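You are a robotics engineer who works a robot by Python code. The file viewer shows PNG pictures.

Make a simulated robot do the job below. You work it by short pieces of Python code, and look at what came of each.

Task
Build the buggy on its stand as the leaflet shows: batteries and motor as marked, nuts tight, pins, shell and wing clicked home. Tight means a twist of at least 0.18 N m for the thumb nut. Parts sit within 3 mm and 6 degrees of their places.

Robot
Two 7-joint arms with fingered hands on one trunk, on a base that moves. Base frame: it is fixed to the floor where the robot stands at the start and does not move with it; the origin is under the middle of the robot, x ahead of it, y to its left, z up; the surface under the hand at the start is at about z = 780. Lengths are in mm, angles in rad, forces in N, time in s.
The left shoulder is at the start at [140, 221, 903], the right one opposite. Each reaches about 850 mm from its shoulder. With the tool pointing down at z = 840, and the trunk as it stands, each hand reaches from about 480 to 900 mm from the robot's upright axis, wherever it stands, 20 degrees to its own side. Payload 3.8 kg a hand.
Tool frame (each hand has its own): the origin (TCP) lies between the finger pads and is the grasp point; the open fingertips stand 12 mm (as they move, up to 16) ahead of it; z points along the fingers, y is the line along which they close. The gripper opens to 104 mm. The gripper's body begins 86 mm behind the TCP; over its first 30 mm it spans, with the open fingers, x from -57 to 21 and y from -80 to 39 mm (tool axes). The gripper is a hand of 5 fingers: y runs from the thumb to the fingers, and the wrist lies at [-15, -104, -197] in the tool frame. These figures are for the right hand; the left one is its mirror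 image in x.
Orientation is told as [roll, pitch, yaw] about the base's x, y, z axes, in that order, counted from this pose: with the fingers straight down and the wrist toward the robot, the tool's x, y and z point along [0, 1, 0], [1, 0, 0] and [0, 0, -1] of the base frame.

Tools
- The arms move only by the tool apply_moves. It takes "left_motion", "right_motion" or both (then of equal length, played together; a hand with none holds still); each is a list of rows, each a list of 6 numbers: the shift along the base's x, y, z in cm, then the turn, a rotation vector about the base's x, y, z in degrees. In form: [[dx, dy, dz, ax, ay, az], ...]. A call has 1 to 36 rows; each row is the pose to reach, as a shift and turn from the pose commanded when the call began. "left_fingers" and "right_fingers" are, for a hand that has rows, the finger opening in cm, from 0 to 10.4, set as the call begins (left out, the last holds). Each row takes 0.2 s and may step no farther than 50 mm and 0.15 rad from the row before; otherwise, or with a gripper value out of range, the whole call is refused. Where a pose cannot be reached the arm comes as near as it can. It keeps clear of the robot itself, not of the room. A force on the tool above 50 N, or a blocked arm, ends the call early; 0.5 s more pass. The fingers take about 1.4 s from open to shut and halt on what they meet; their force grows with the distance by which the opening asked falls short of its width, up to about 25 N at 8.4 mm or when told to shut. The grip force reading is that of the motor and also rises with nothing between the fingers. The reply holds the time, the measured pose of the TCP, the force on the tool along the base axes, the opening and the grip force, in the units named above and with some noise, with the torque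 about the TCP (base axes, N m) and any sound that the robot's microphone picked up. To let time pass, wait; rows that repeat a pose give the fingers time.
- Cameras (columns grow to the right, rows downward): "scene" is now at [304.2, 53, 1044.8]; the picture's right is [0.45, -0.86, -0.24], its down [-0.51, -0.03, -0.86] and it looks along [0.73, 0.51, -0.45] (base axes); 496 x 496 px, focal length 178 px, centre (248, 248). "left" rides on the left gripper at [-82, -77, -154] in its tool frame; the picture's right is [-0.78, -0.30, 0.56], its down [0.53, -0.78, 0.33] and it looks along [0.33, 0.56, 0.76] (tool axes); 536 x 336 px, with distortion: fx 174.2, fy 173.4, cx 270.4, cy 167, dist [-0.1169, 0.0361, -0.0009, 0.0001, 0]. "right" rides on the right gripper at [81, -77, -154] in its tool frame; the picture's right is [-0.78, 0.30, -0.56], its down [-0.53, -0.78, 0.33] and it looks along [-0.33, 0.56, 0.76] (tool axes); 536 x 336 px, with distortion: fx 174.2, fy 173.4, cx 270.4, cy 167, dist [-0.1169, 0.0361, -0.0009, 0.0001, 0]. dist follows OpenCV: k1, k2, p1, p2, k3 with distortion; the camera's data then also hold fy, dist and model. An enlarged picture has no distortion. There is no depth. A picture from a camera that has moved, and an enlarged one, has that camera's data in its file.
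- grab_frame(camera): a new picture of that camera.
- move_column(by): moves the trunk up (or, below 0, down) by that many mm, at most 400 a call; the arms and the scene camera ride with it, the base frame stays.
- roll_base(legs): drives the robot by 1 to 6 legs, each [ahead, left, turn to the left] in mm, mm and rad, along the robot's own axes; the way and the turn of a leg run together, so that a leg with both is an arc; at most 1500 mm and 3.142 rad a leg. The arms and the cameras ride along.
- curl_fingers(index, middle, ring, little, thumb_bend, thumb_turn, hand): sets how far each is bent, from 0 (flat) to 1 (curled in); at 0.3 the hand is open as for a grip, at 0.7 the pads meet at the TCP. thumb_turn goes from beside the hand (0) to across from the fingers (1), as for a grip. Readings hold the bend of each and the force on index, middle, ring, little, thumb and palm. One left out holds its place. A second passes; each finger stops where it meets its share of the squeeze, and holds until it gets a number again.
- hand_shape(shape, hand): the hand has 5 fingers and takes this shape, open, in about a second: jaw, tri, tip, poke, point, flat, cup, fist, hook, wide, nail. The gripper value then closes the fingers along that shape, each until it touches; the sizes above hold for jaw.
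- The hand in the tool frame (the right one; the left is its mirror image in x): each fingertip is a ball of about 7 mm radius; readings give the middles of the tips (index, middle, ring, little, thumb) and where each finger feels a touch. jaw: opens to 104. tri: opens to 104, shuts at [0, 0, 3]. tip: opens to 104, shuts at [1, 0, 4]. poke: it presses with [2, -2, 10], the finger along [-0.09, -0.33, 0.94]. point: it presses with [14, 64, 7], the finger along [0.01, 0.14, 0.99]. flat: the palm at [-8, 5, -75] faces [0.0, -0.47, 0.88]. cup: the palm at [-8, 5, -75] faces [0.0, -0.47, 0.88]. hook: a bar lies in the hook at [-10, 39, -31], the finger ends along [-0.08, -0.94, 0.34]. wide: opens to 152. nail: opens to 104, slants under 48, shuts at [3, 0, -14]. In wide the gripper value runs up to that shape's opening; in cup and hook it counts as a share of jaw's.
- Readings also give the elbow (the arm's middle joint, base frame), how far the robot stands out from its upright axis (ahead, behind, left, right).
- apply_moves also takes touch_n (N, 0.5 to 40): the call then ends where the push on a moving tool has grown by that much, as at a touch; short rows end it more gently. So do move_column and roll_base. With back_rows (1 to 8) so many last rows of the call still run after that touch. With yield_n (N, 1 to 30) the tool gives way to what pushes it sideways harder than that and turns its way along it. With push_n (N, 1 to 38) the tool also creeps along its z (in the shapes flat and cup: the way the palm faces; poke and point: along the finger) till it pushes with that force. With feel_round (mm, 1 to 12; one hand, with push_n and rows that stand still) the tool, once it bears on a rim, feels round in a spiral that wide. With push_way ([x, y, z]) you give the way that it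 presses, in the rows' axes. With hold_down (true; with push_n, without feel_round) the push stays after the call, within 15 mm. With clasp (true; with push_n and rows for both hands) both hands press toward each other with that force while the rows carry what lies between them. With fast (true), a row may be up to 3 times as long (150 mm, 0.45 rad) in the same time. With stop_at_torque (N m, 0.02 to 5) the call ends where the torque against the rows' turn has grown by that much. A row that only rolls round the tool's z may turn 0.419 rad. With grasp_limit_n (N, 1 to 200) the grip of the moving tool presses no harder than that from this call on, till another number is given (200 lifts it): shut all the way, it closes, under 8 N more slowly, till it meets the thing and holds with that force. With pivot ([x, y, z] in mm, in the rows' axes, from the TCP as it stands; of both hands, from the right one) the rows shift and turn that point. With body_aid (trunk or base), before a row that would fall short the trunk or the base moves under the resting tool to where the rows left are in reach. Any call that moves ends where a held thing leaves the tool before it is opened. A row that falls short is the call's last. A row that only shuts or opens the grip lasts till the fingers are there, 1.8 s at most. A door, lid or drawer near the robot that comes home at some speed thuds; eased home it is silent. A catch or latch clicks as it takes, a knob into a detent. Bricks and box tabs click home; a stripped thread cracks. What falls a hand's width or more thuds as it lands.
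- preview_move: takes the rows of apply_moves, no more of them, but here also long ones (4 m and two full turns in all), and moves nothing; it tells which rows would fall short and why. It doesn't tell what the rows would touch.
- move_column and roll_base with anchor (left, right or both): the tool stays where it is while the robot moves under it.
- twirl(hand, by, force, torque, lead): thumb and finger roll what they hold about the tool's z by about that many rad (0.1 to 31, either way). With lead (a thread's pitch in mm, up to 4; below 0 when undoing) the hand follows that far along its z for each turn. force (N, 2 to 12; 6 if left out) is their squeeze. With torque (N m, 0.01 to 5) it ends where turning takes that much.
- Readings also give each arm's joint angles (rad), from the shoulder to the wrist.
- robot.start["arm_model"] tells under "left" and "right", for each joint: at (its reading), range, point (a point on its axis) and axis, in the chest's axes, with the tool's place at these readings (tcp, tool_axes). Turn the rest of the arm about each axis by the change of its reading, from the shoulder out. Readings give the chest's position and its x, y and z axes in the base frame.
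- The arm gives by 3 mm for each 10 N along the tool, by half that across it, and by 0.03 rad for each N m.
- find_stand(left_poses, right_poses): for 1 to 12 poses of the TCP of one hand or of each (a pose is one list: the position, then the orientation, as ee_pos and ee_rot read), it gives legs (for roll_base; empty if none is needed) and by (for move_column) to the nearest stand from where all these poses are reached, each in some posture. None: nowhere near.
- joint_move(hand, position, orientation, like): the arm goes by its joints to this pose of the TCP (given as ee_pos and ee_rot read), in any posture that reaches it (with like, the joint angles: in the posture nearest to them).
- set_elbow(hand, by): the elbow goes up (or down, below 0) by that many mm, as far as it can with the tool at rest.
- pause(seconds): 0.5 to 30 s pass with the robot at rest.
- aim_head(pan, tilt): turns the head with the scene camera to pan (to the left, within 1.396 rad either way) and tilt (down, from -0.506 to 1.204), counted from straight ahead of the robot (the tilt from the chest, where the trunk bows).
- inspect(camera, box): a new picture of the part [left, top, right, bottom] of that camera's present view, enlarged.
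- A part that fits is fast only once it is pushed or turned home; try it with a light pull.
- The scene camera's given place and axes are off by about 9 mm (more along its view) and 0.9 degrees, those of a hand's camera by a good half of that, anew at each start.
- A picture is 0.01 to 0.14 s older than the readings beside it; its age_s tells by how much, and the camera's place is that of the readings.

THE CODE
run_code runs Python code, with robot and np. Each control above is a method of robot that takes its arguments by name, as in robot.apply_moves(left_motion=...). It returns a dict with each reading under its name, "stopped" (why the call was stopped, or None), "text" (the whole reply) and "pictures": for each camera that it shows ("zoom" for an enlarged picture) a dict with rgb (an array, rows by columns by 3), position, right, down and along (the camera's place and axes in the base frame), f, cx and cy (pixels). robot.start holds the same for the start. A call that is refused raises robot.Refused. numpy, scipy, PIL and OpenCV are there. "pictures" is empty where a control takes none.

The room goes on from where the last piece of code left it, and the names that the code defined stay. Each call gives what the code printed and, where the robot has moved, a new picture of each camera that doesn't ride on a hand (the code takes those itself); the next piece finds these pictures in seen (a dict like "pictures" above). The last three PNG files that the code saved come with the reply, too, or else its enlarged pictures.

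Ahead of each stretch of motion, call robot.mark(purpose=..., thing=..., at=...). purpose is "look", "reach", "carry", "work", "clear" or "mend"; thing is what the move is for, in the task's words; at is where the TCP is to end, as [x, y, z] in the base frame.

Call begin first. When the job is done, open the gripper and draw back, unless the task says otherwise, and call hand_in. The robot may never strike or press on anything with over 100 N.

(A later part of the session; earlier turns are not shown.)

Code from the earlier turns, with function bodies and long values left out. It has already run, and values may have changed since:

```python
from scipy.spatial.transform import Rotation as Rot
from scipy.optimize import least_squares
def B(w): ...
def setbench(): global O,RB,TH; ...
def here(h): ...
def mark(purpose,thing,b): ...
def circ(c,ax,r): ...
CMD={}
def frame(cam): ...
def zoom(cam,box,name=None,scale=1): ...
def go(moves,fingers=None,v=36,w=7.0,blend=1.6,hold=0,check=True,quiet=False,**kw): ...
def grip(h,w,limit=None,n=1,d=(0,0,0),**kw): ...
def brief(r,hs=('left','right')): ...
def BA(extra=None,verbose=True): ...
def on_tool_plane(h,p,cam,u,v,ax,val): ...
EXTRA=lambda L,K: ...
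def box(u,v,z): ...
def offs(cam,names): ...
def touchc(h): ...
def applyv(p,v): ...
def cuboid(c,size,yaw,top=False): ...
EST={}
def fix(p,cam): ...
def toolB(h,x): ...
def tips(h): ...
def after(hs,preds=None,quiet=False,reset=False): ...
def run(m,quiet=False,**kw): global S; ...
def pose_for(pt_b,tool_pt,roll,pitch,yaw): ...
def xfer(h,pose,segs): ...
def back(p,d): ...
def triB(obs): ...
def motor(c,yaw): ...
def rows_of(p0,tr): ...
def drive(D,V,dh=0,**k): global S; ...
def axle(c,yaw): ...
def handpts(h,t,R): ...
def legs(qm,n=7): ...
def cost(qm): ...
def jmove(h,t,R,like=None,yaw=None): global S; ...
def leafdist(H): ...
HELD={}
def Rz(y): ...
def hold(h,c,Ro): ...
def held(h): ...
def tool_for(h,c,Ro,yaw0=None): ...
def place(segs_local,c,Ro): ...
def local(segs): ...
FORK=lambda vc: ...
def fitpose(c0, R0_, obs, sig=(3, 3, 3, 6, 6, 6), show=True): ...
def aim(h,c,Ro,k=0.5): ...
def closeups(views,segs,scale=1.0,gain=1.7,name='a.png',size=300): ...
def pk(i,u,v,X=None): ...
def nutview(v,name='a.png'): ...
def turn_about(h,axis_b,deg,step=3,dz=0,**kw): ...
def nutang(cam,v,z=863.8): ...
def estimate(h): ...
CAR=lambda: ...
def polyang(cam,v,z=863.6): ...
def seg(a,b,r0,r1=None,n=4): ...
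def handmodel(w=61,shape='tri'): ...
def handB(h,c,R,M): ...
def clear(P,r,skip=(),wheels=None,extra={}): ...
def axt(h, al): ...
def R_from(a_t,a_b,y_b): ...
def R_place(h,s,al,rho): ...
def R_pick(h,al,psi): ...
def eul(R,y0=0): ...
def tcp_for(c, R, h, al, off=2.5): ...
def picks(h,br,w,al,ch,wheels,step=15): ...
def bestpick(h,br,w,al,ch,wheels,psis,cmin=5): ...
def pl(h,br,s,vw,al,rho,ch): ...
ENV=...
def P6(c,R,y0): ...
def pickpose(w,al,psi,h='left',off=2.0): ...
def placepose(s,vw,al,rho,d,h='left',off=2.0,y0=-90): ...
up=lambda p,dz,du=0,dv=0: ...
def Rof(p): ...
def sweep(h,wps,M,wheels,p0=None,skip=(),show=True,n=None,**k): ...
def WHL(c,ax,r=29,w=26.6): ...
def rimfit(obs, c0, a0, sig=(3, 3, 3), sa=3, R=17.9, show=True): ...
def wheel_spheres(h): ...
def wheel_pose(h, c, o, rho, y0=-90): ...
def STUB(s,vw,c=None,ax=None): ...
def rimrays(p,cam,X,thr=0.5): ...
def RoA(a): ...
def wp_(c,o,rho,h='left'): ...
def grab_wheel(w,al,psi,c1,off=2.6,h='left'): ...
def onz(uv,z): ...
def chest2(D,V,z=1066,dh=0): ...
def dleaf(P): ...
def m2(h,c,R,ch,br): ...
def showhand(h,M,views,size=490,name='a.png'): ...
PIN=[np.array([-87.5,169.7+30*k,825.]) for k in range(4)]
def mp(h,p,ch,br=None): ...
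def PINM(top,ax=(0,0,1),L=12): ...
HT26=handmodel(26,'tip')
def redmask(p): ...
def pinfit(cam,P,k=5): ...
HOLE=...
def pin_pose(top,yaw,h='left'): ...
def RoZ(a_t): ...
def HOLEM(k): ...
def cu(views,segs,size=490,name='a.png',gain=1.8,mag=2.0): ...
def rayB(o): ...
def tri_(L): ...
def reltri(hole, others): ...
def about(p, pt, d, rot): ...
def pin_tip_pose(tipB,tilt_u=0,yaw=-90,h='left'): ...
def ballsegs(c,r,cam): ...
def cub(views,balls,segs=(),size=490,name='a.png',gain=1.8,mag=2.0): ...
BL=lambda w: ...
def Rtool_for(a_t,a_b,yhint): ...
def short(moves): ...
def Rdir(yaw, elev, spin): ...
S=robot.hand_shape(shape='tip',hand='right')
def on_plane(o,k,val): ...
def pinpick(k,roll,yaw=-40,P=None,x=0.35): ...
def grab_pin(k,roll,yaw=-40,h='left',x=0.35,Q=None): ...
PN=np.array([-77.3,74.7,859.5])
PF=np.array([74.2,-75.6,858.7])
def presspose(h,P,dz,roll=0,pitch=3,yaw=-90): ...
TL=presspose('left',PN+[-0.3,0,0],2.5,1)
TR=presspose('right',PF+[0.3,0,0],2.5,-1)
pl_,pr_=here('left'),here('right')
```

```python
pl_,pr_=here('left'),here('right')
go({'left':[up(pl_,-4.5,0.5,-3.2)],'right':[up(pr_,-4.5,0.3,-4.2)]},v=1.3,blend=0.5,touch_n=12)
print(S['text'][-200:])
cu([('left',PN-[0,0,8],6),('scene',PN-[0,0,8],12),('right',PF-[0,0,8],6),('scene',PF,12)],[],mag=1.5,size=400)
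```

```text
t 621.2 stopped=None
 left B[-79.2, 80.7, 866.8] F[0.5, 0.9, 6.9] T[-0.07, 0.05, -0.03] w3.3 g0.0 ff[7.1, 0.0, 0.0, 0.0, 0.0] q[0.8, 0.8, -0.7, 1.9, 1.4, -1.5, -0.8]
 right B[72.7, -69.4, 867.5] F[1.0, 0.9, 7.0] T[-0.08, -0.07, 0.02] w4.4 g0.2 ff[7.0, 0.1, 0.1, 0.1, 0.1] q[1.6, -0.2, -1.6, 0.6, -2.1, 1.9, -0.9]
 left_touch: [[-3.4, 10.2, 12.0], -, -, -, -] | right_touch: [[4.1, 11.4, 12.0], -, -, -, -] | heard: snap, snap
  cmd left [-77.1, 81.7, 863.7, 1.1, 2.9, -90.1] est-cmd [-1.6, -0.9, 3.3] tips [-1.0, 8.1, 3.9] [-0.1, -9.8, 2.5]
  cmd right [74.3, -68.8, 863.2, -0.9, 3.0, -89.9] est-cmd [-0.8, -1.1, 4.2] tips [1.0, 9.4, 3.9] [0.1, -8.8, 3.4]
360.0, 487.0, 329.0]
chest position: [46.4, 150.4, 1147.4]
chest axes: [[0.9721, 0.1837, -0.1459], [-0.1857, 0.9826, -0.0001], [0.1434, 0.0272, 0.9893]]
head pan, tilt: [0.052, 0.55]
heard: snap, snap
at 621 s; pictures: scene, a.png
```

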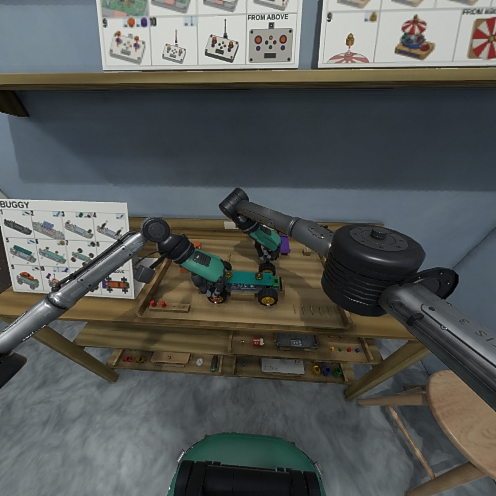

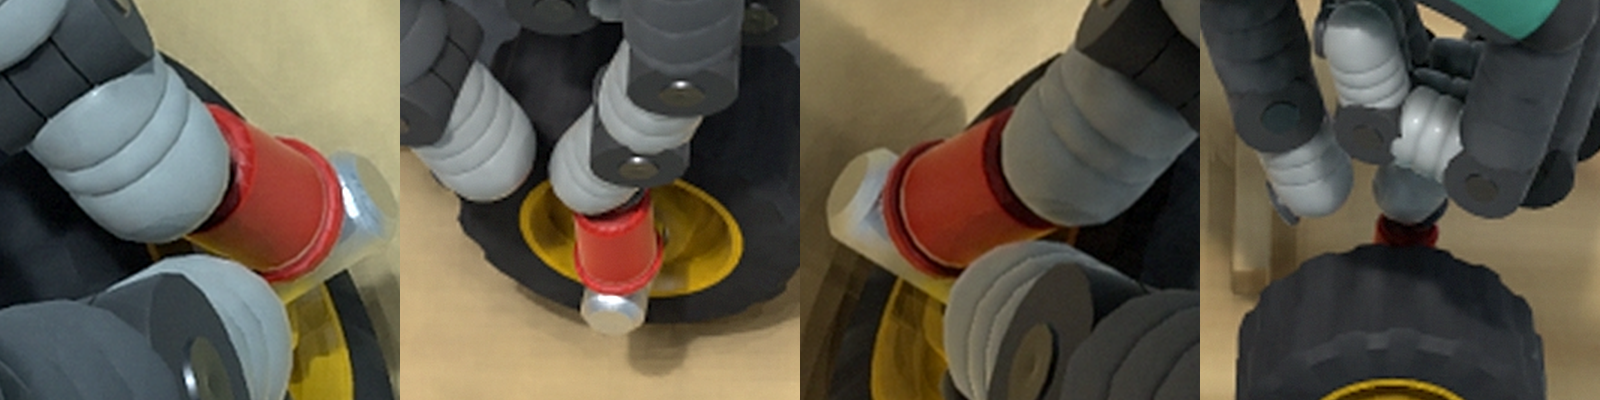

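```python
pl_,pr_=here('left'),here('right');mark('clear','pins',up(pl_,25))
go({'left':[up(pl_,5,0,1),up(pl_,22,0,1)],'right':[up(pr_,5,0,1),up(pr_,22,0,1)]},v=8,blend=0.8,quiet=True)
cu([('left',PN-[0,0,10],6),('scene',PN-[0,0,10],12),('right',PF-[0,0,10],6),('scene',PF,12)],PINM([-76.8,74.8,854.4])[:2]+PINM([73.8,-75.4,854.4])[:2],mag=1.5,size=400,name='b.png')
pp=pinpick(2,4,P=PIN[2]+[0.4,1.0,0]);wl=[np.r_[-84,170,885,3,0,-55],up(pp,42),up(pp,17)];wr=[np.r_[60,-130,915,0,0,-90],np.r_[15,-250,915,0,0,-85]]
a=sweep('left',wl[:2],HT26,[],skip=('leaf',));b=sweep('right',wr,HT26,[]);print(short({'right':wr+[np.r_[-76,-120,890,0,0,-90],np.r_[-76,-66,864,0,3,-90]]}))
assert min(a[0],b[0])>5
mark('reach','pin',pp)
go({'left':wl,'right':wr},fingers={'left':24},v=30)
print(B(S['left_elbow']).round(0),B(S['right_elbow']).round(0))
Q=pinfit('left',PIN[2]+[0.4,1,0]);cu([('left',Q,5),('scene',Q,12)],PINM(Q)[:2],mag=1.5)
```

```text
least clearance (13.8, 'NL', 8, [-81.0, 128.0, 885.0, 2.0, 1.0, -72.0])
least clearance (15.3, 'FR', 8, [74.0, -69.0, 886.0, -1.0, 3.0, -90.0])
ok
t 624.9 stopped=None
 left B[-86.4, 230.0, 841.0] F[-0.9, 0.2, 0.9] T[0.01, 0.02, -0.01] w22.1 g0.1 ff[0.0, 0.1, 0.1, 0.0, 0.0] q[0.2, 1.4, -0.3, 2.2, 1.2, -0.8, -0.1]
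 right B[15.3, -249.9, 914.7] F[0.3, 0.0, -0.7] T[-0.0, -0.02, 0.01] w4.5 g0.1 ff[0.0, 0.0, 0.1, 0.0, 0.0] q[2.0, 0.6, -2.0, 1.6, -1.8, 1.8, -0.7]
  cmd left [-87.1, 229.9, 839.9, 3.9, 0.0, -40.0] est-cmd [0.1, -0.2, 0.5] tips [0.1, 19.3, 3.9] [-0.2, -20.5, 3.3]
  cmd right [15.0, -249.9, 915.0, 0.1, 0.1, -85.1] est-cmd [0.4, -0.4, -0.0] tips [1.0, 9.4, 3.9] [0.1, -8.8, 3.4]
[-446.  467. 1076.] [-218. -390. 1196.]
pin [-86.6 230.1 825. ] area ratio 1.03
at 625 s; pictures: scene, b.png, a.png
```

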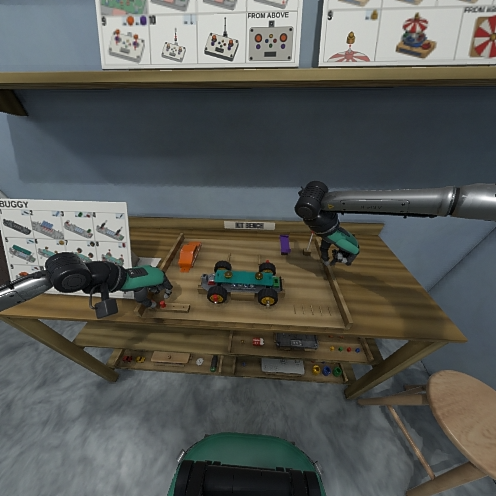

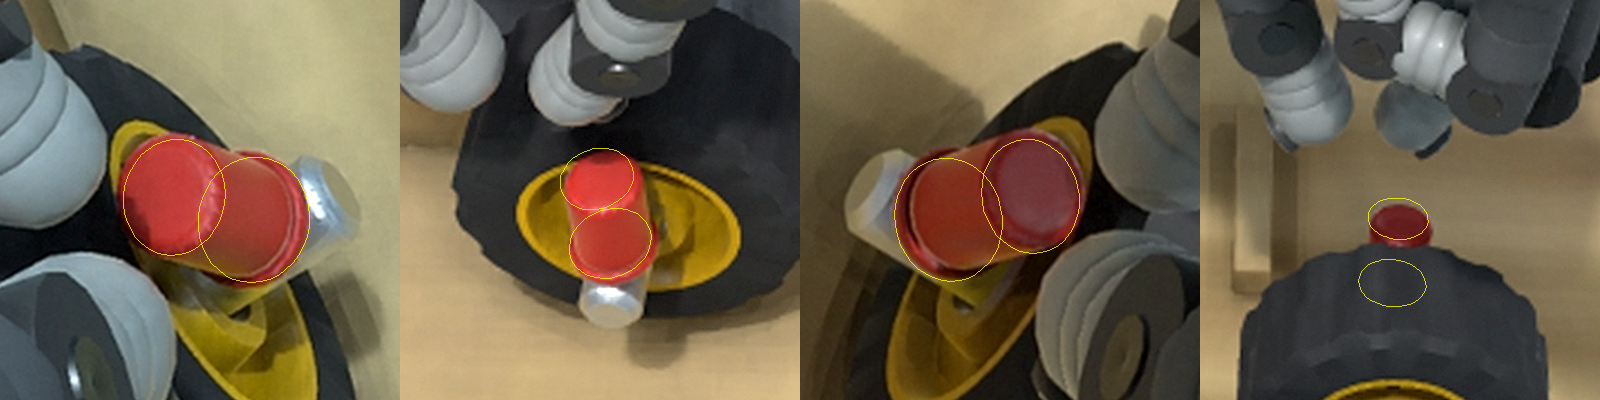

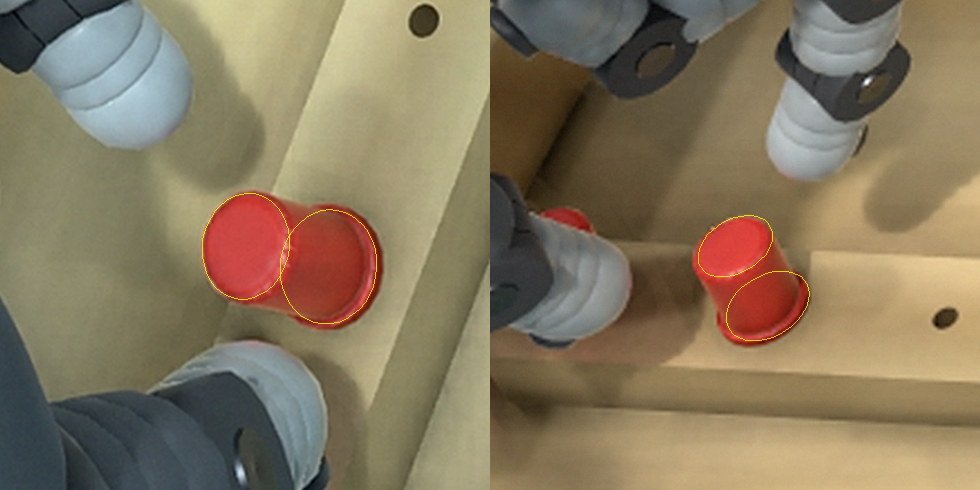

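```python
grab_pin(2,4,Q=Q)
assert 2<S['left_finger forces'][0]<7
HELD['left']=(HELD['left'][0]+[0,-0.7,0],HELD['left'][1])
HOLE['NR']=np.array([-75.8,-74.0,836.0]);p0=here('left');hov=pin_tip_pose(HOLE['NR']+[-0.7,0,7],-1.5)
mark('carry','pin',pin_tip_pose(HOLE['NR']-[0,0,6],-1))
go({'left':[up(p0,8),up(p0,30),np.r_[-92,130,895,5,0,-60],np.r_[-84,-30,893,5,0,-86],up(hov,8),hov]},v=30,w=7)
c,Ro=held('left');X=HOLE['NR']+[0,0,14]
cu([('left',X,6),('scene',X,14)],[],mag=2.2,size=660,name='b.png')
```

```text
pin [-86.6 230.2 825. ] area ratio 1.03
pin [-86.7 230.6 825. ] area ratio 1.03
shift [ 0.3 -0.3  0. ]
t 627.7 stopped=None
 left B[-86.1, 230.2, 822.2] F[1.1, 0.2, -0.6] T[-0.01, -0.04, -0.01] w6.2 g3.7 ff[3.4, 0.0, 0.1, 0.0, 3.1] q[0.2, 1.3, -0.3, 2.1, 1.2, -0.8, -0.1]
 left_mean force: [0.06, -0.1, -0.01] | left_touch: [[-1.2, 6.0, 4.9], -, -, -, [-1.1, -6.2, 2.7]] | right_mean force: [-0.04, 0.02, -0.12]
  cmd left [-86.3, 229.3, 822.3, 3.9, 0.0, -40.0] est-cmd [-0.3, 0.5, 0.0] tips [-0.9, 10.4, 3.3] [-0.2, -11.8, 2.3]
[-0.9, 10.4, 3.3] [-0.2, -11.8, 2.3]
[ 0.8 -0.5 -2.7]
t 631.1 stopped=None
 left B[-77.5, -75.4, 868.7] F[-0.1, -0.3, -0.1] T[-0.02, 0.0, 0.01] w6.2 g3.6 ff[3.4, 0.1, 0.0, 0.1, 3.3] q[0.9, 0.4, -0.9, 1.8, 1.2, -1.4, -0.6]
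 left_touch: [[-1.0, 4.6, 4.2], -, -, -, [-1.1, -6.7, 3.7]]
  cmd left [-77.8, -75.2, 868.7, 5.4, 0.1, -90.0] est-cmd [0.5, -0.0, -0.0] tips [-0.9, 10.4, 3.3] [-0.2, -11.8, 2.3]
at 631 s; pictures: scene, a.png, b.png
```

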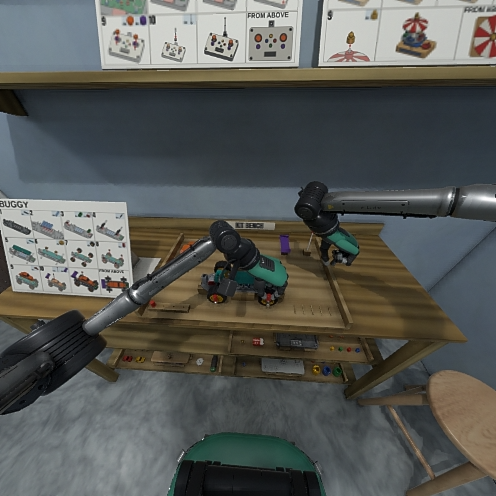

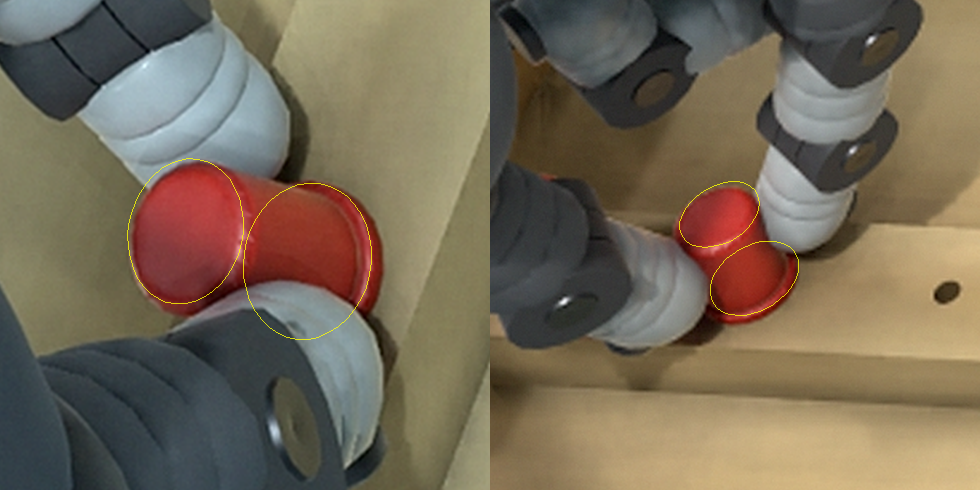

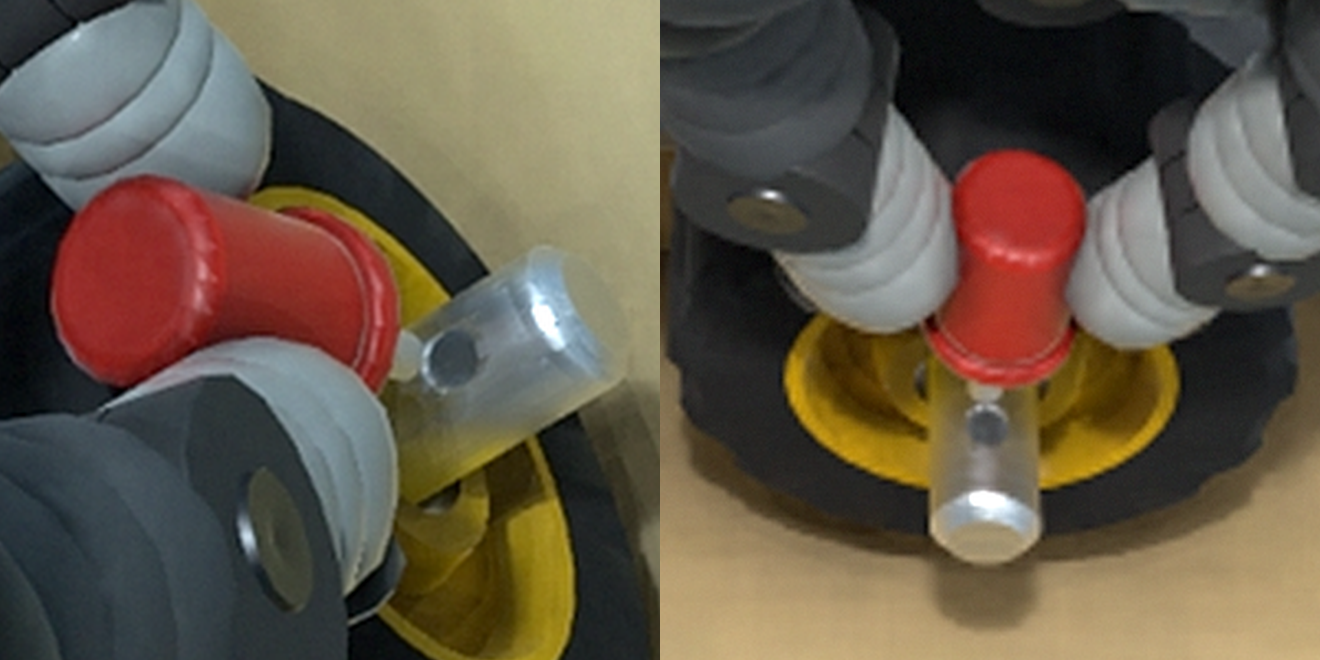

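```python
H,o=reltri({0:(453,359),1:(987,425)},{'tip':{0:(398,355),1:(987,389)},'top':{0:(132,281),1:(1019,203)}})
print(H,o,here('left'),here('right'))
```

```text
hole [-74.2 -74.9 833.1] [0.06, 0.06]
tip [0.23 0.28 5.83] [0.31, 0.31]
top [-0.78 -0.42 35.06] [0.08, 0.08]
[-74.22211551 -74.92380047 833.10972814] {'tip': array([0.23352009, 0.28002502, 5.83480507]), 'top': array([-0.77994517, -0.41908792, 35.05557677])} [-77.77277306 -75.1850258  868.72270211   5.41874757   0.07202501 -89.98084192] [  14.98270324 -249.91979534  915.04150835    0.06349699    0.07665656  -85.0910271 ]
at 631 s; pictures: none, as the robot has not moved
```

```python
mark('carry','pin',[-78,-75.4,855])
dd=np.array([0,0,1.5])-o['tip']
go({'left':[up(here('left'),dd[2],dd[0],dd[1])]},v=4,blend=0.8)
X=np.array([-75.8,-74.0,845])
cu([('left',X,6),('scene',X,12)],[],size=600,mag=2.0)
```

```text
t 631.8 stopped=None
 left B[-77.4, -75.5, 864.2] F[1.1, -0.0, 0.5] T[0.02, -0.0, -0.02] w6.2 g3.5 ff[3.3, 0.0, 0.0, 0.1, 3.2] q[0.9, 0.4, -0.9, 1.8, 1.2, -1.4, -0.6]
 left_touch: [[-1.3, 4.3, 4.7], -, -, -, [-2.7, -6.2, 3.2]]
  cmd left [-78.0, -75.4, 864.3, 5.4, 0.1, -90.0] est-cmd [0.3, 0.0, -0.4] tips [-0.9, 10.4, 3.3] [-0.2, -11.8, 2.3]
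at 632 s; pictures: scene, a.png
```

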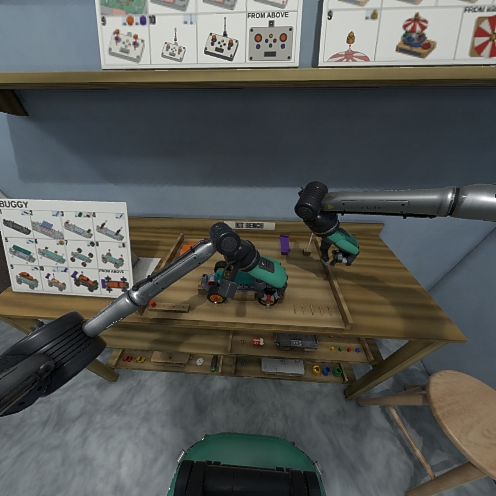

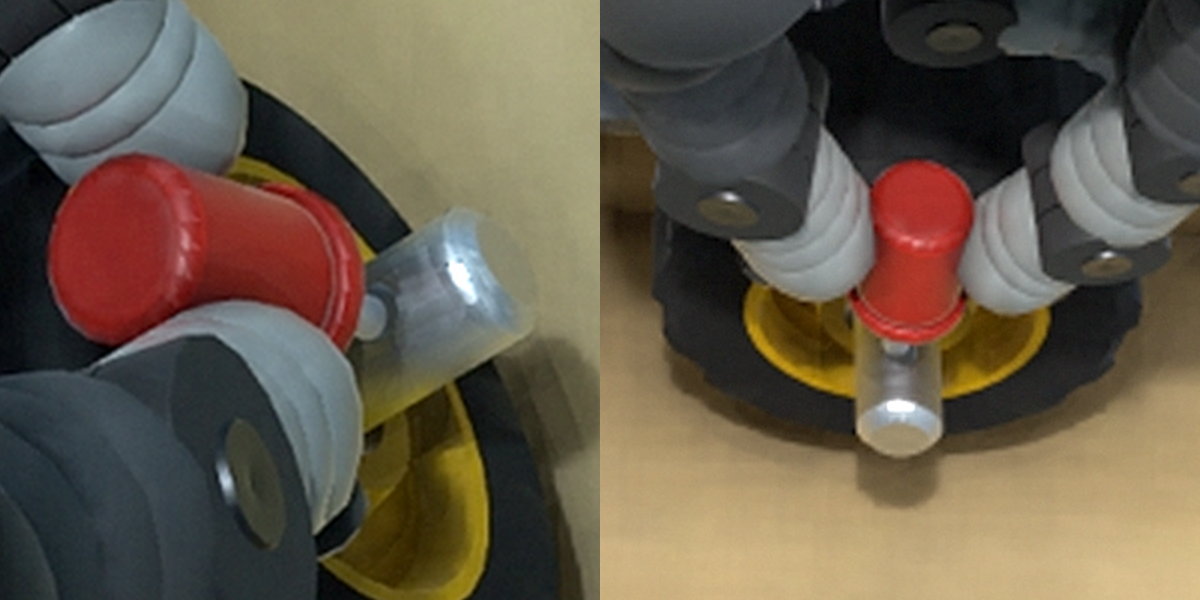

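```python
mark('work','pin',[-78,-75.4,855])
go({'left':[up(here('left'),-9)]},v=1.8,touch_n=3.2)
X=np.array([-75.8,-74.0,843])
cu([('left',X,6),('scene',X,12)],[],size=600,mag=2.0)
```

```text
t 633.8 stopped=stopped in row 7 (left hand): the force on the tool changed by as much as was asked; the commanded pose now lies on the row's line, as far along as the tool got
 left B[-78.3, -75.6, 857.9] F[-0.5, 0.6, 0.8] T[-0.01, -0.02, -0.02] w6.2 g3.1 ff[3.6, 0.1, 0.1, 0.0, 3.5] q[0.9, 0.4, -0.9, 1.8, 1.1, -1.3, -0.6]
 left_touch: [[-1.6, 5.6, 3.8], -, -, -, [-1.2, -5.9, 2.7]] | stopped in row 7 (left hand): the force on the tool changed by as much as was asked; the commanded pose now lies on the row's line, as far along as the tool got
  cmd left [-78.0, -75.4, 857.1, 5.5, 0.2, -89.9] est-cmd [0.4, -0.0, 0.5] tips [-0.9, 10.4, 3.3] [-0.2, -11.8, 2.3]
at 634 s; pictures: scene, a.png
```

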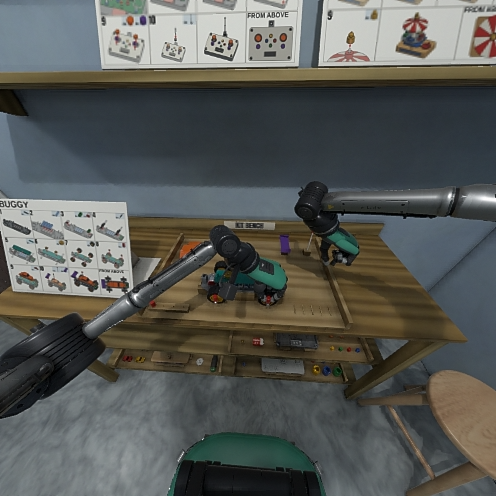

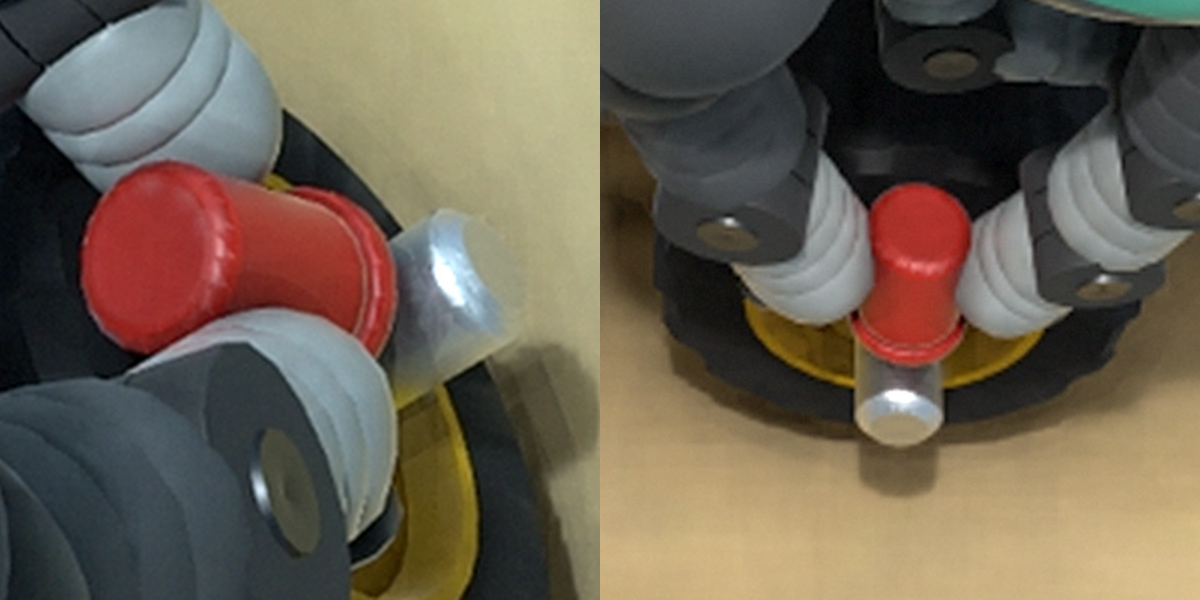

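```python
mark('clear','pin',[-78,-75.4,880])
grip('left',19,limit=200)
go({'left':[up(here('left'),22)]},v=12)
X=np.array([-75.8,-74.0,845])
cu([('left',X,6),('scene',X,12),('scene',np.array(PIN[3])-[0,0,9],12)],[],size=490,mag=1.8)
print(PIN,HOLE)
print(pinpick(3,-8))
print(ENV)
```

```text
t 635.3 stopped=None
 left B[-78.3, -75.7, 858.0] F[0.1, -0.3, 0.2] T[0.02, 0.01, -0.02] w16.0 g0.0 ff[0.1, 0.0, 0.1, 0.0, 0.1] q[0.9, 0.4, -0.9, 1.8, 1.1, -1.3, -0.6]
 left_mean force: [-0.09, 0.05, 0.02] | right_mean force: [0.13, 0.11, 0.06]
  cmd left [-78.1, -75.3, 857.1, 5.5, 0.2, -89.9] est-cmd [0.5, -0.1, 0.5] tips [0.8, 16.7, 5.4] [0.1, -18.2, 2.4]
t 636.5 stopped=None
 left B[-78.2, -74.6, 880.9] F[-0.3, 0.1, -0.1] T[-0.01, -0.03, 0.04] w16.0 g0.0 ff[0.1, 0.1, 0.0, 0.0, 0.0] q[1.0, 0.4, -0.9, 1.8, 1.2, -1.4, -0.5]
  cmd left [-78.1, -75.4, 879.1, 5.5, 0.2, -89.9] est-cmd [-0.1, 0.4, 0.5] tips [0.8, 16.7, 5.4] [0.1, -18.2, 2.4]
[array([-87.5, 169.7, 825. ]), array([-87.5, 199.7, 825. ]), array([-87.5, 229.7, 825. ]), array([-87.5, 259.7, 825. ])] {'NL': array([-77.6,  75. , 836.3]), 'NR': array([-75.8, -74. , 836. ]), 'FL': array([ 70.3,  75.3, 836.3]), 'FR': array([ 73. , -74.8, 836.3])}
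[-87.01771251 259.49690593 822.81367563  -8.           0.         -40.        ]
{'tray': [-122, 276, -296, 296, 700, 792.7], 'bench': [-135, 352, -900, 900, 730, 780], 'wallL': [-122, 305, 284, 298, 780, 822], 'wallR': [-122, 305, -298, -284, 780, 822], 'wallF': [262, 276, -296, 296, 780, 822], 'lip': [-124, -112, -296, 296, 780, 800], 'deck': [-27, 23, -90, 90, 843, 853.5], 'pegs': [-15, 11, -84, 84, 853, 868], 'tower': [-12, 8, 115, 133, 840, 851], 'wall': [350, 400, -900, 900, 700, 1500], 'leaf': [-55, 130, 345, 700, 780, 1047], 'pins': [-95, -80, 160, 266, 792, 826], 'ant': [180, 195, -247, -232, 792, 911], 'wing': [147, 245, -166, -126, 792, 847], 'shelf': [139, 352, -900, 900, 1282, 1320], 'plate': [-37, 34, -112, 128, 792, 826], 'blocks': [-47, 44, -36, 36, 792, 826], 'bay': [-31, 28, -120, 130, 826, 843], 'stubNL': [-84, -40, 70, 80, 826, 837], 'stubNR': [-84, -40, -80, -70, 826, 837], 'stubFL': [40, 84, 69, 80, 826, 837], 'stubFR': [39, 82, -81, -70, 826, 837], 'NL': [-67, -40, 46, 104, 802, 861], 'NR': [-68, -41, -103, -45, 802, 861], 'sh1': [83, 100, 199, 250, 792, 821], 'sh2': [100, 110, 199, 250, 792, 830], 'sh3': [110, 172, 199, 250, 792, 839], 'sh4': [172, 217, 199, 250, 792, 826], 'shtab': [62, 238, 207, 241, 792, 797], 'stop1': [112, 170, 66, 75, 792, 799], 'stop2': [112, 170, -58, -48, 792, 799], 'FL': [36, 64, 46, 104, 802, 861], 'FR': [36, 65, -104, -46, 802, 861]}
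at 637 s; pictures: scene, a.png
```

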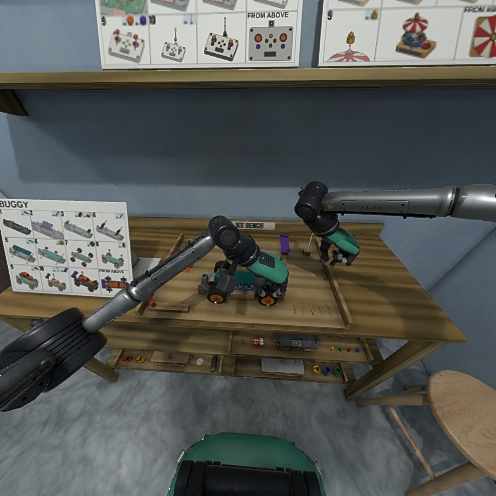

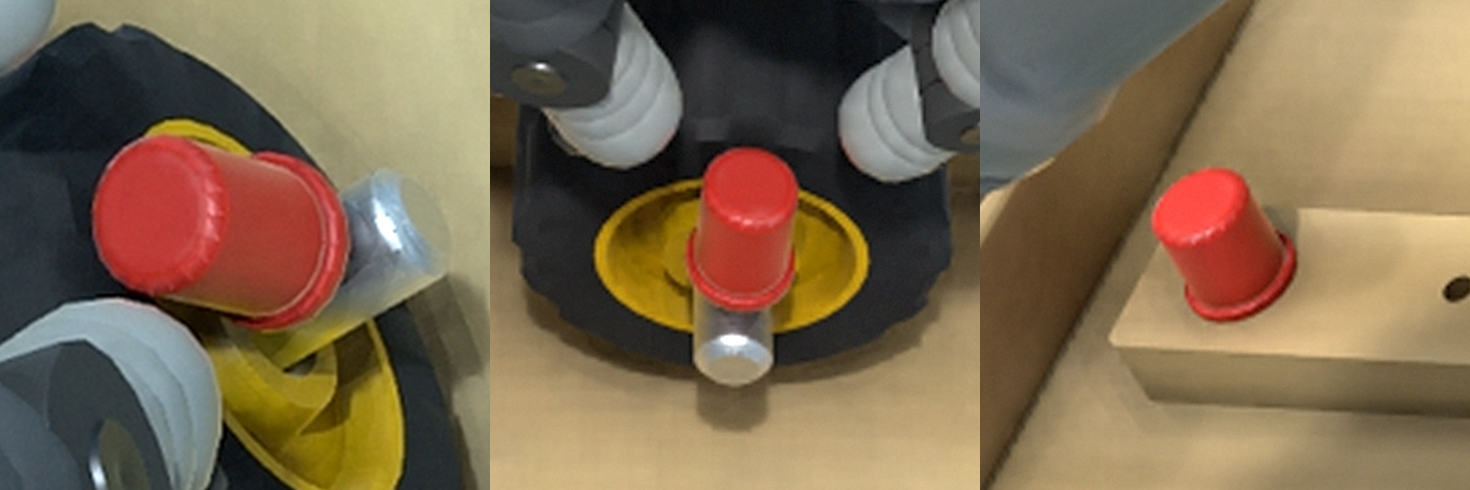

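```python
T=pinpick(3,-8,P=[-87,260.5,825],x=-0.1);p0=here('left')
wps=[np.array([-84,-30,893,3,0,-84.]),np.array([-87,130,890,-4,0,-58.]),up(T,45,0,-22),up(T,17)]
M=handmodel(24,'tip')
b=sweep('left',wps,M,[],skip=('pins',),blend=12)
print(short({'left':wps}))
assert b[0]>3
mark('reach','pin',T[:3])
go({'left':wps},fingers={'left':24},blend=2.0)
Q=pinfit('left',np.array([-87,260.5,825]))
cu([('left',Q-[0,0,8],6),('scene',Q-[0,0,8],12)],PINM(Q)[:2],mag=1.6)
```

```text
least clearance (9.3, 'NR', 18, [-78.0, -75.0, 879.0, 5.0, 0.0, -90.0])
ok
t 639.6 stopped=None
 left B[-85.6, 260.3, 840.2] F[-0.5, 0.3, -0.5] T[0.02, -0.02, -0.01] w19.3 g0.1 ff[0.1, 0.0, 0.1, 0.0, 0.1] q[0.1, 1.3, -0.1, 2.0, 1.6, -1.0, -0.4]
  cmd left [-86.2, 260.6, 839.7, -8.0, -0.1, -40.0] est-cmd [0.3, -0.1, 0.6] tips [1.0, 17.9, 4.9] [-0.2, -20.0, 2.8]
pin [-87.  260.7 825. ] area ratio 1.02
at 640 s; pictures: scene, a.png
```

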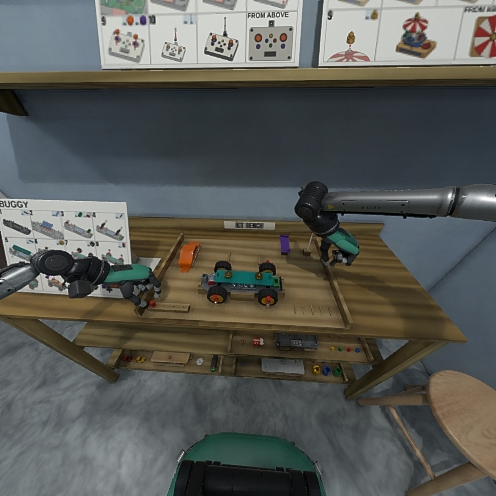

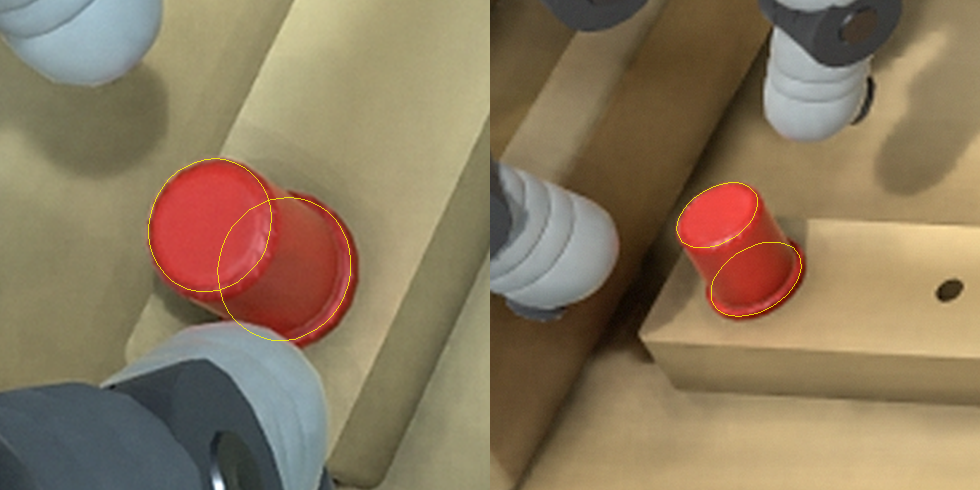

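```python
segs=[circ(np.array([72.5,75,836.3]),[0,0,1],1.7),circ(np.array([-76.8,74.8,854.4]),[0,0,1],5.5),circ(np.array([-75.8,-74,859.4]),[0,0,1],5.5),circ(np.array([73,-74.8,854.4]),[0,0,1],5.5)]
cu([('scene',np.array([60,75,845]),10),('scene',np.array([60,-75,845]),10),('scene',np.array([-70,75,845]),10)],segs,size=600,mag=1.3)
```

```text
at 640 s; pictures: a.png
```

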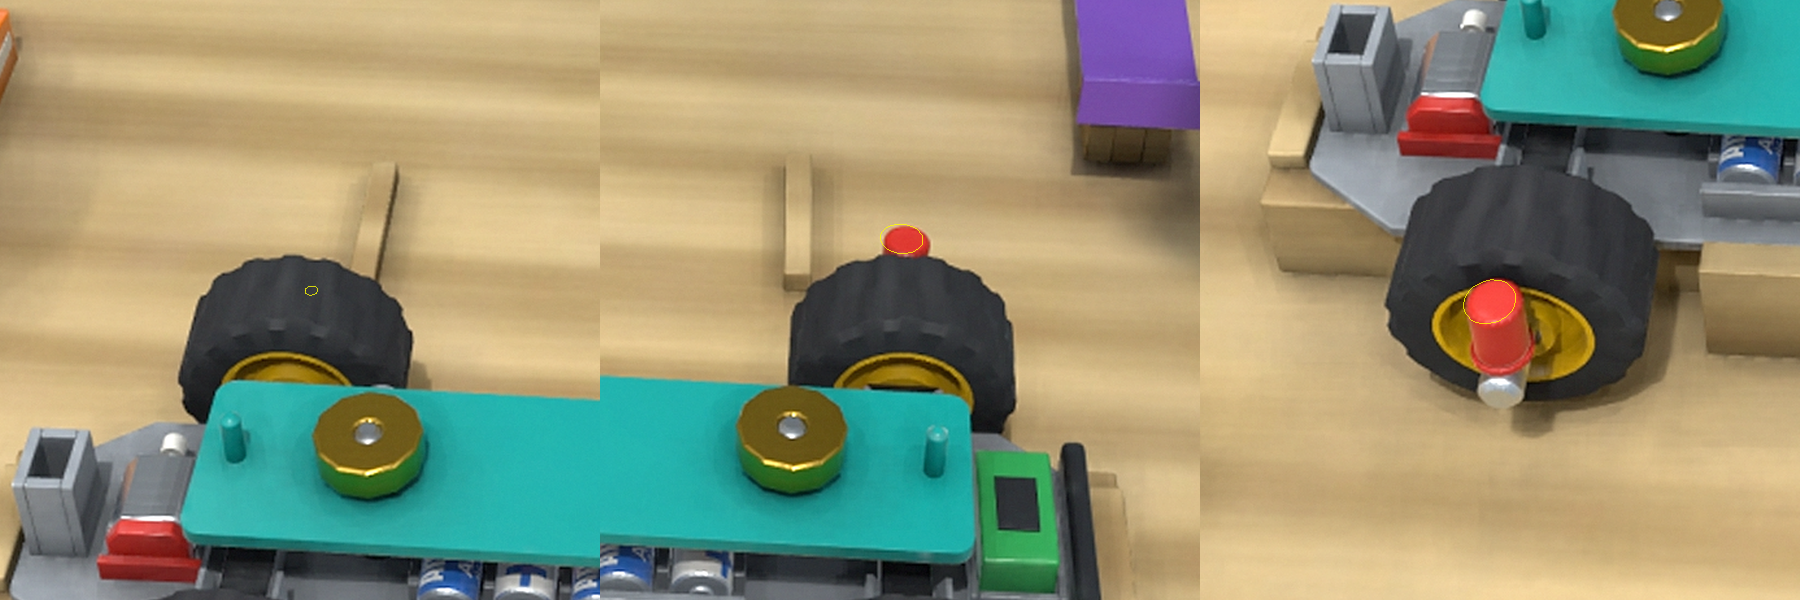

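```python
grab_pin(3,-8,x=0.0,Q=Q)
```

```text
pin [-87.  260.7 825. ] area ratio 1.01
pin [-86.6 260.3 825. ] area ratio 1.04
shift [ 0.3 -0.3  0. ]
t 642.4 stopped=None
 left B[-83.8, 259.9, 824.1] F[2.5, -2.1, -0.2] T[-0.01, -0.01, 0.01] w0.7 g2.8 ff[7.4, 0.0, 0.0, 0.0, 4.0] q[0.1, 1.3, -0.1, 1.9, 1.6, -0.9, -0.4]
 left_mean force: [3.06, -1.37, 0.54] | left_touch: [[-1.4, 2.9, 4.6], -, -, -, [-1.7, -8.8, 3.3]] | right_mean force: [0.16, 0.2, 0.27]
  cmd left [-86.1, 260.5, 822.4, -8.1, -0.1, -40.0] est-cmd [1.2, -0.5, 1.0] tips [-1.0, 8.0, 5.0] [-0.4, -13.8, 3.1]
[-1.0, 8.0, 5.0] [-0.4, -13.8, 3.1]
[-0.8 -0.4 -1.7]
at 642 s; pictures: scene, a.png
```

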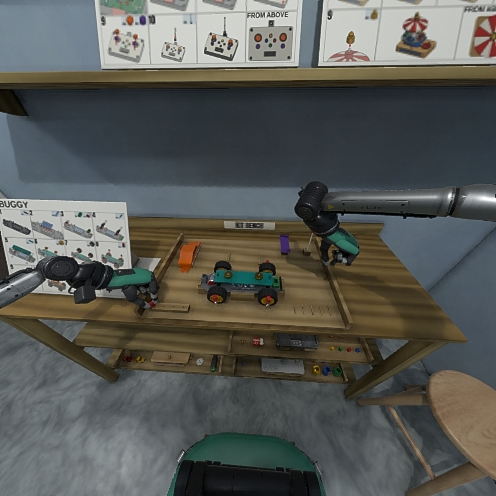

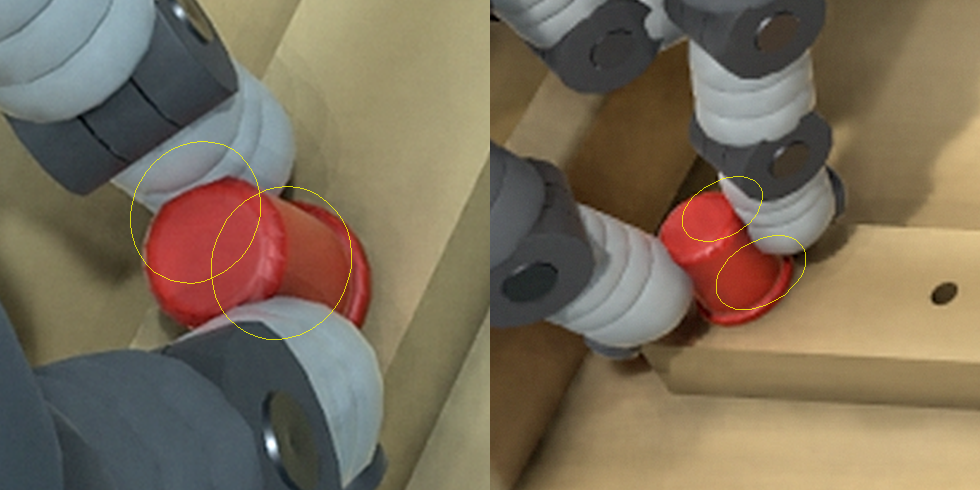

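```python
p0=here('left');mark('carry','pin',[72,75,875])
go({'left':[up(p0,1.0,0.8,-0.6),up(p0,24,0.8,-0.6)]},v=3.5,blend=0.8)
R=Rof(here('left'));X=B(EST['left'][0])+R@np.array([-0.5,-2,6])
cu([('left',X,6),('scene',X,12)],[],size=600,mag=2.0)
```

```text
t 644.7 stopped=None
 left B[-86.3, 259.9, 846.2] F[-0.9, 0.8, -0.5] T[-0.01, -0.01, -0.01] w0.8 g3.1 ff[5.2, 0.0, 0.0, 0.1, 5.3] q[0.1, 1.3, -0.1, 2.0, 1.6, -1.0, -0.4]
 left_touch: [[-1.2, 2.1, 4.5], -, -, -, [-1.1, -9.8, 3.1]]
  cmd left [-85.3, 260.0, 846.4, -8.1, -0.2, -40.0] est-cmd [-0.2, 0.2, 0.2] tips [-0.7, 7.8, 4.8] [-0.3, -15.3, 2.9]
at 645 s; pictures: scene, a.png
```

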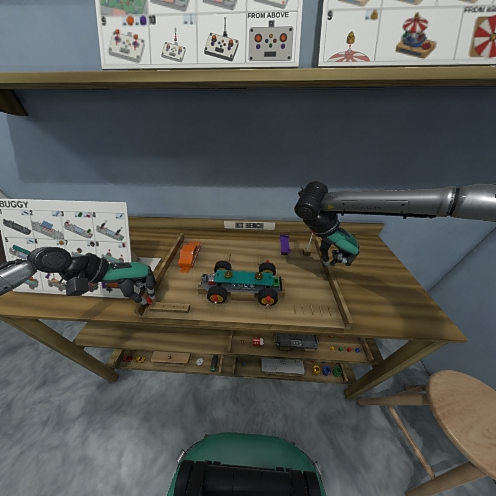

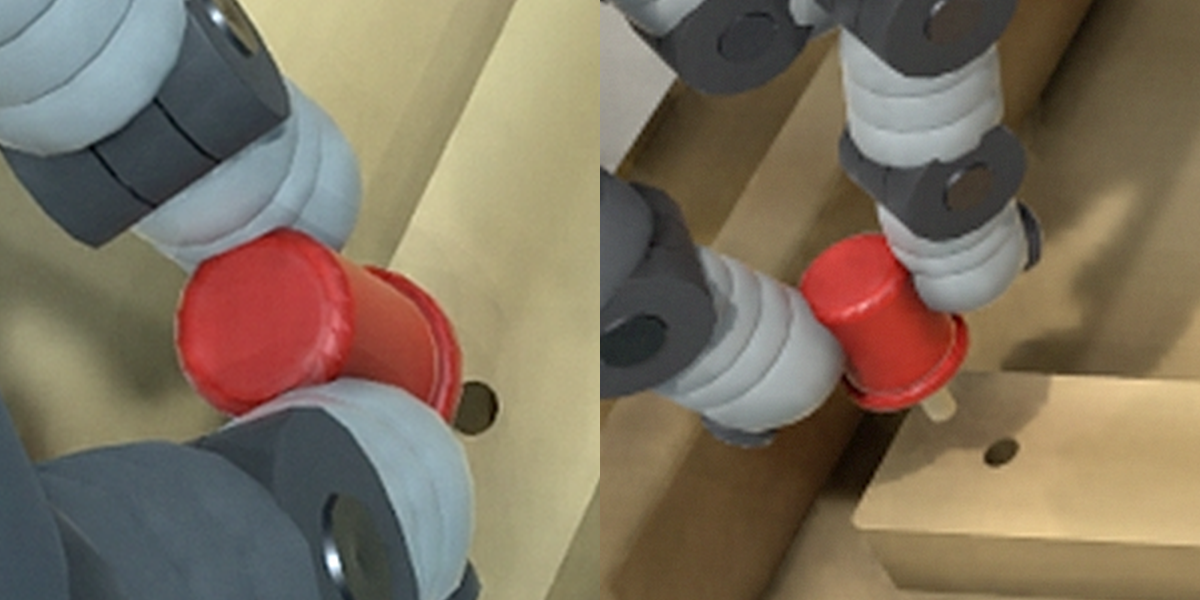

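```python
H,o=reltri({0:(263,320),1:(855,272)},{})
R=Rof(here('left'));E=B(EST['left'][0]);print('top in tool',(R.T@(H-E)).round(1))
```

```text
hole [-89.4 262.6 847.7] [0.37, 0.37]
top in tool [-0.7 -4.6 -1.1]
at 645 s; pictures: none, as the robot has not moved
```

```python
def pinaxis(top0,edges,tips={},h='left',rt=5.65,rf=6.75):
    th=np.linspace(0,2*np.pi,721)
    RY={(i,k):[rayB(pk(i,*uv)) for uv in L] for (i,k),L in edges.items()};TP={i:rayB(pk(i,*uv)) for i,uv in tips.items()}
    def geo(x):
        R=Rot.from_rotvec(np.radians([x[3],x[4],0])).as_matrix();return top0+x[:3],R
    def f(x):
        t,R=geo(x);r=[]
        for (i,k),L in RY.items():
            d0,rad=(0.8,rt) if k=='t' else (17.3,rf)
            C=t+(np.c_[rad*np.cos(th),rad*np.sin(th),-d0+0*th])@R.T+(x[5:8] if i else 0)
            for o_,d in L: r.append(np.linalg.norm(np.cross(C-o_,d),axis=1).min()/0.15)
        for i,(o_,d) in TP.items(): r+=list(np.cross(t-R[:,2]*28.2+(x[5:8] if i else 0)-o_,d)/0.2)
        return np.r_[r,x[:3]/3,x[3:5]/10,x[5:8]/0.8]
    from scipy.optimize import minimize
    s=minimize(lambda x:(f(x)**2).sum(),np.zeros(8),method='Powell');t,R=geo(s.x);print(s.x.round(1),'cost',round(s.fun,1));return t,R
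t,Rp=pinaxis(H,{(0,'f'):[(372,267),(420,288),(450,328),(462,375),(452,418)],(0,'t'):[(176,335),(195,275),(280,229),(190,385),(230,413)],(1,'f'):[(848,385),(880,411),(920,404),(955,375),(968,340),(955,314)],(1,'t'):[(800,290),(820,255),(850,238),(880,234)]},{1:(943,413)})
hold('left',t,Rp);print(t.round(1),Rp[:,2].round(3),HELD['left'][0].round(1),HELD['left'][1][:,2].round(3))
cu([('left',X,6),('scene',X,12)],PINM(t,Rp[:,2],10.7),size=600,mag=2.0)
for tl in (0,-3,-6):print(tl,pin_tip_pose([72.5,75,843.3],tl).round(1))
```

```text
[-0.5  0.4  1.5 -2.3  0.5 -0.4 -1.1  0.4] cost 35.8
[-89.8 263.1 849.2] [0.01  0.04  0.999] [-0.9 -5.2 -2.6] [-0.105 -0.015 -0.994]
0 [ 73.1  69.9 869.3  -6.    0.8 -90. ]
-3 [ 71.8  69.9 869.3  -3.    0.8 -90. ]
-6 [ 70.4  69.9 869.2  -0.    0.8 -89.9]
at 645 s; pictures: a.png
```

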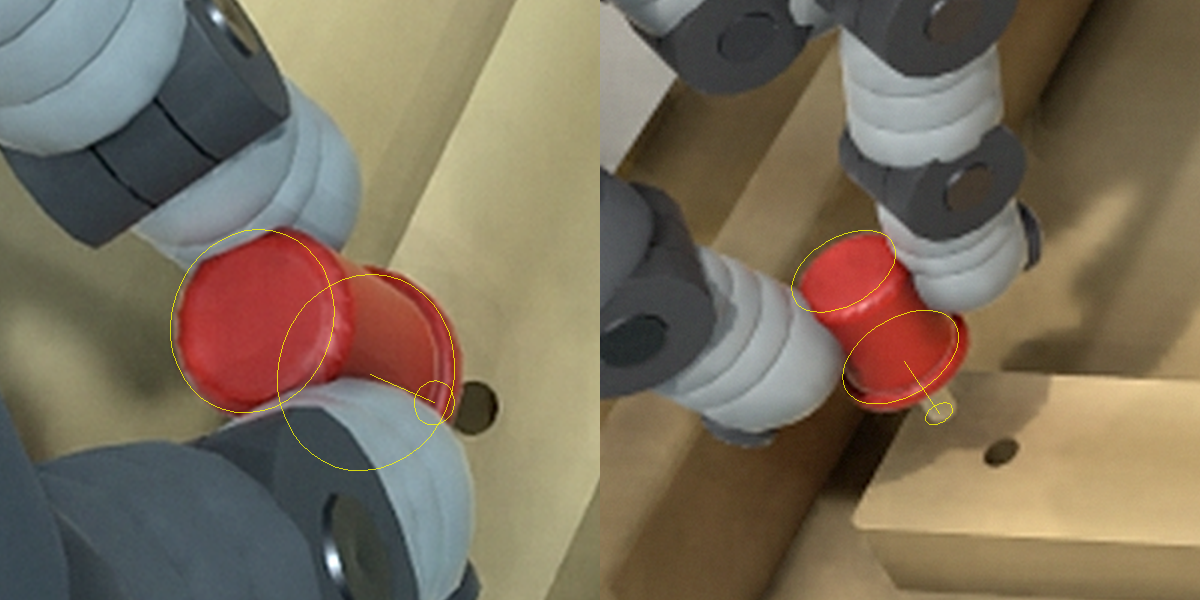

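```python
def pinaxis(top0,edges,tips={},rt=5.65,rf=6.75):
    th=np.linspace(0,2*np.pi,361)
    RY={(i,k):[rayB(pk(i,*uv)) for uv in L] for (i,k),L in edges.items()};TP={i:rayB(pk(i,*uv)) for i,uv in tips.items()}
    def geo(x): return top0+x[:3],Rot.from_rotvec(np.radians([x[3],x[4],0])).as_matrix()
    def f(x):
        t,R=geo(x);r=[]
        for (i,k),L in RY.items():
            d0,rad=(0.8,rt+x[8]) if k=='t' else (17.3,rf+x[9])
            c=t-R[:,2]*d0+(x[5:8] if i else 0)
            for o_,d in L:
                s_=((c-o_)@R[:,2])/(d@R[:,2]);r.append((np.linalg.norm(o_+s_*d-c)-rad)/0.15)
        for i,(o_,d) in TP.items(): r+=list(np.cross(t-R[:,2]*28.2+(x[5:8] if i else 0)-o_,d)/0.3)
        return np.r_[r,x[:3]/3,x[3:5]/10,x[5:8]/0.6,x[8:]/0.3]
    s=least_squares(f,np.zeros(10));t,R=geo(s.x);print(s.x.round(1),'cost',round(2*s.cost,1));return t,R
t,Rp=pinaxis(H,{(0,'f'):[(372,267),(420,288),(450,328),(462,375),(452,418)],(0,'t'):[(176,335),(195,275),(280,229),(190,385),(230,413)],(1,'f'):[(848,385),(880,411),(920,404),(955,375),(968,340),(955,314)],(1,'t'):[(800,290),(820,255),(850,238),(880,234)]},{1:(943,413)})
hold('left',t,Rp);print(t.round(1),Rp[:,2].round(3),HELD['left'][0].round(1),HELD['left'][1][:,2].round(3))
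cu([('left',X,6),('scene',X,12)],PINM(t,Rp[:,2],10.7),size=600,mag=2.0)
for tl in (0,3):print(tl,pin_tip_pose([72.5,75,843.3],tl).round(1))
```

```text
[ 0.1  0.3 -0.1 -1.5 -0.4 -0.1 -0.1  0.4  0.3  0.1] cost 35.2
[-89.3 262.9 847.6] [-0.006  0.026  1.   ] [-0.5 -4.7 -1. ] [-0.126 -0.018 -0.992]
0 [ 72.8  70.3 870.9  -7.2   1.  -90. ]
3 [ 74.3  70.3 870.8 -10.2   1.  -90.1]
at 645 s; pictures: a.png
```

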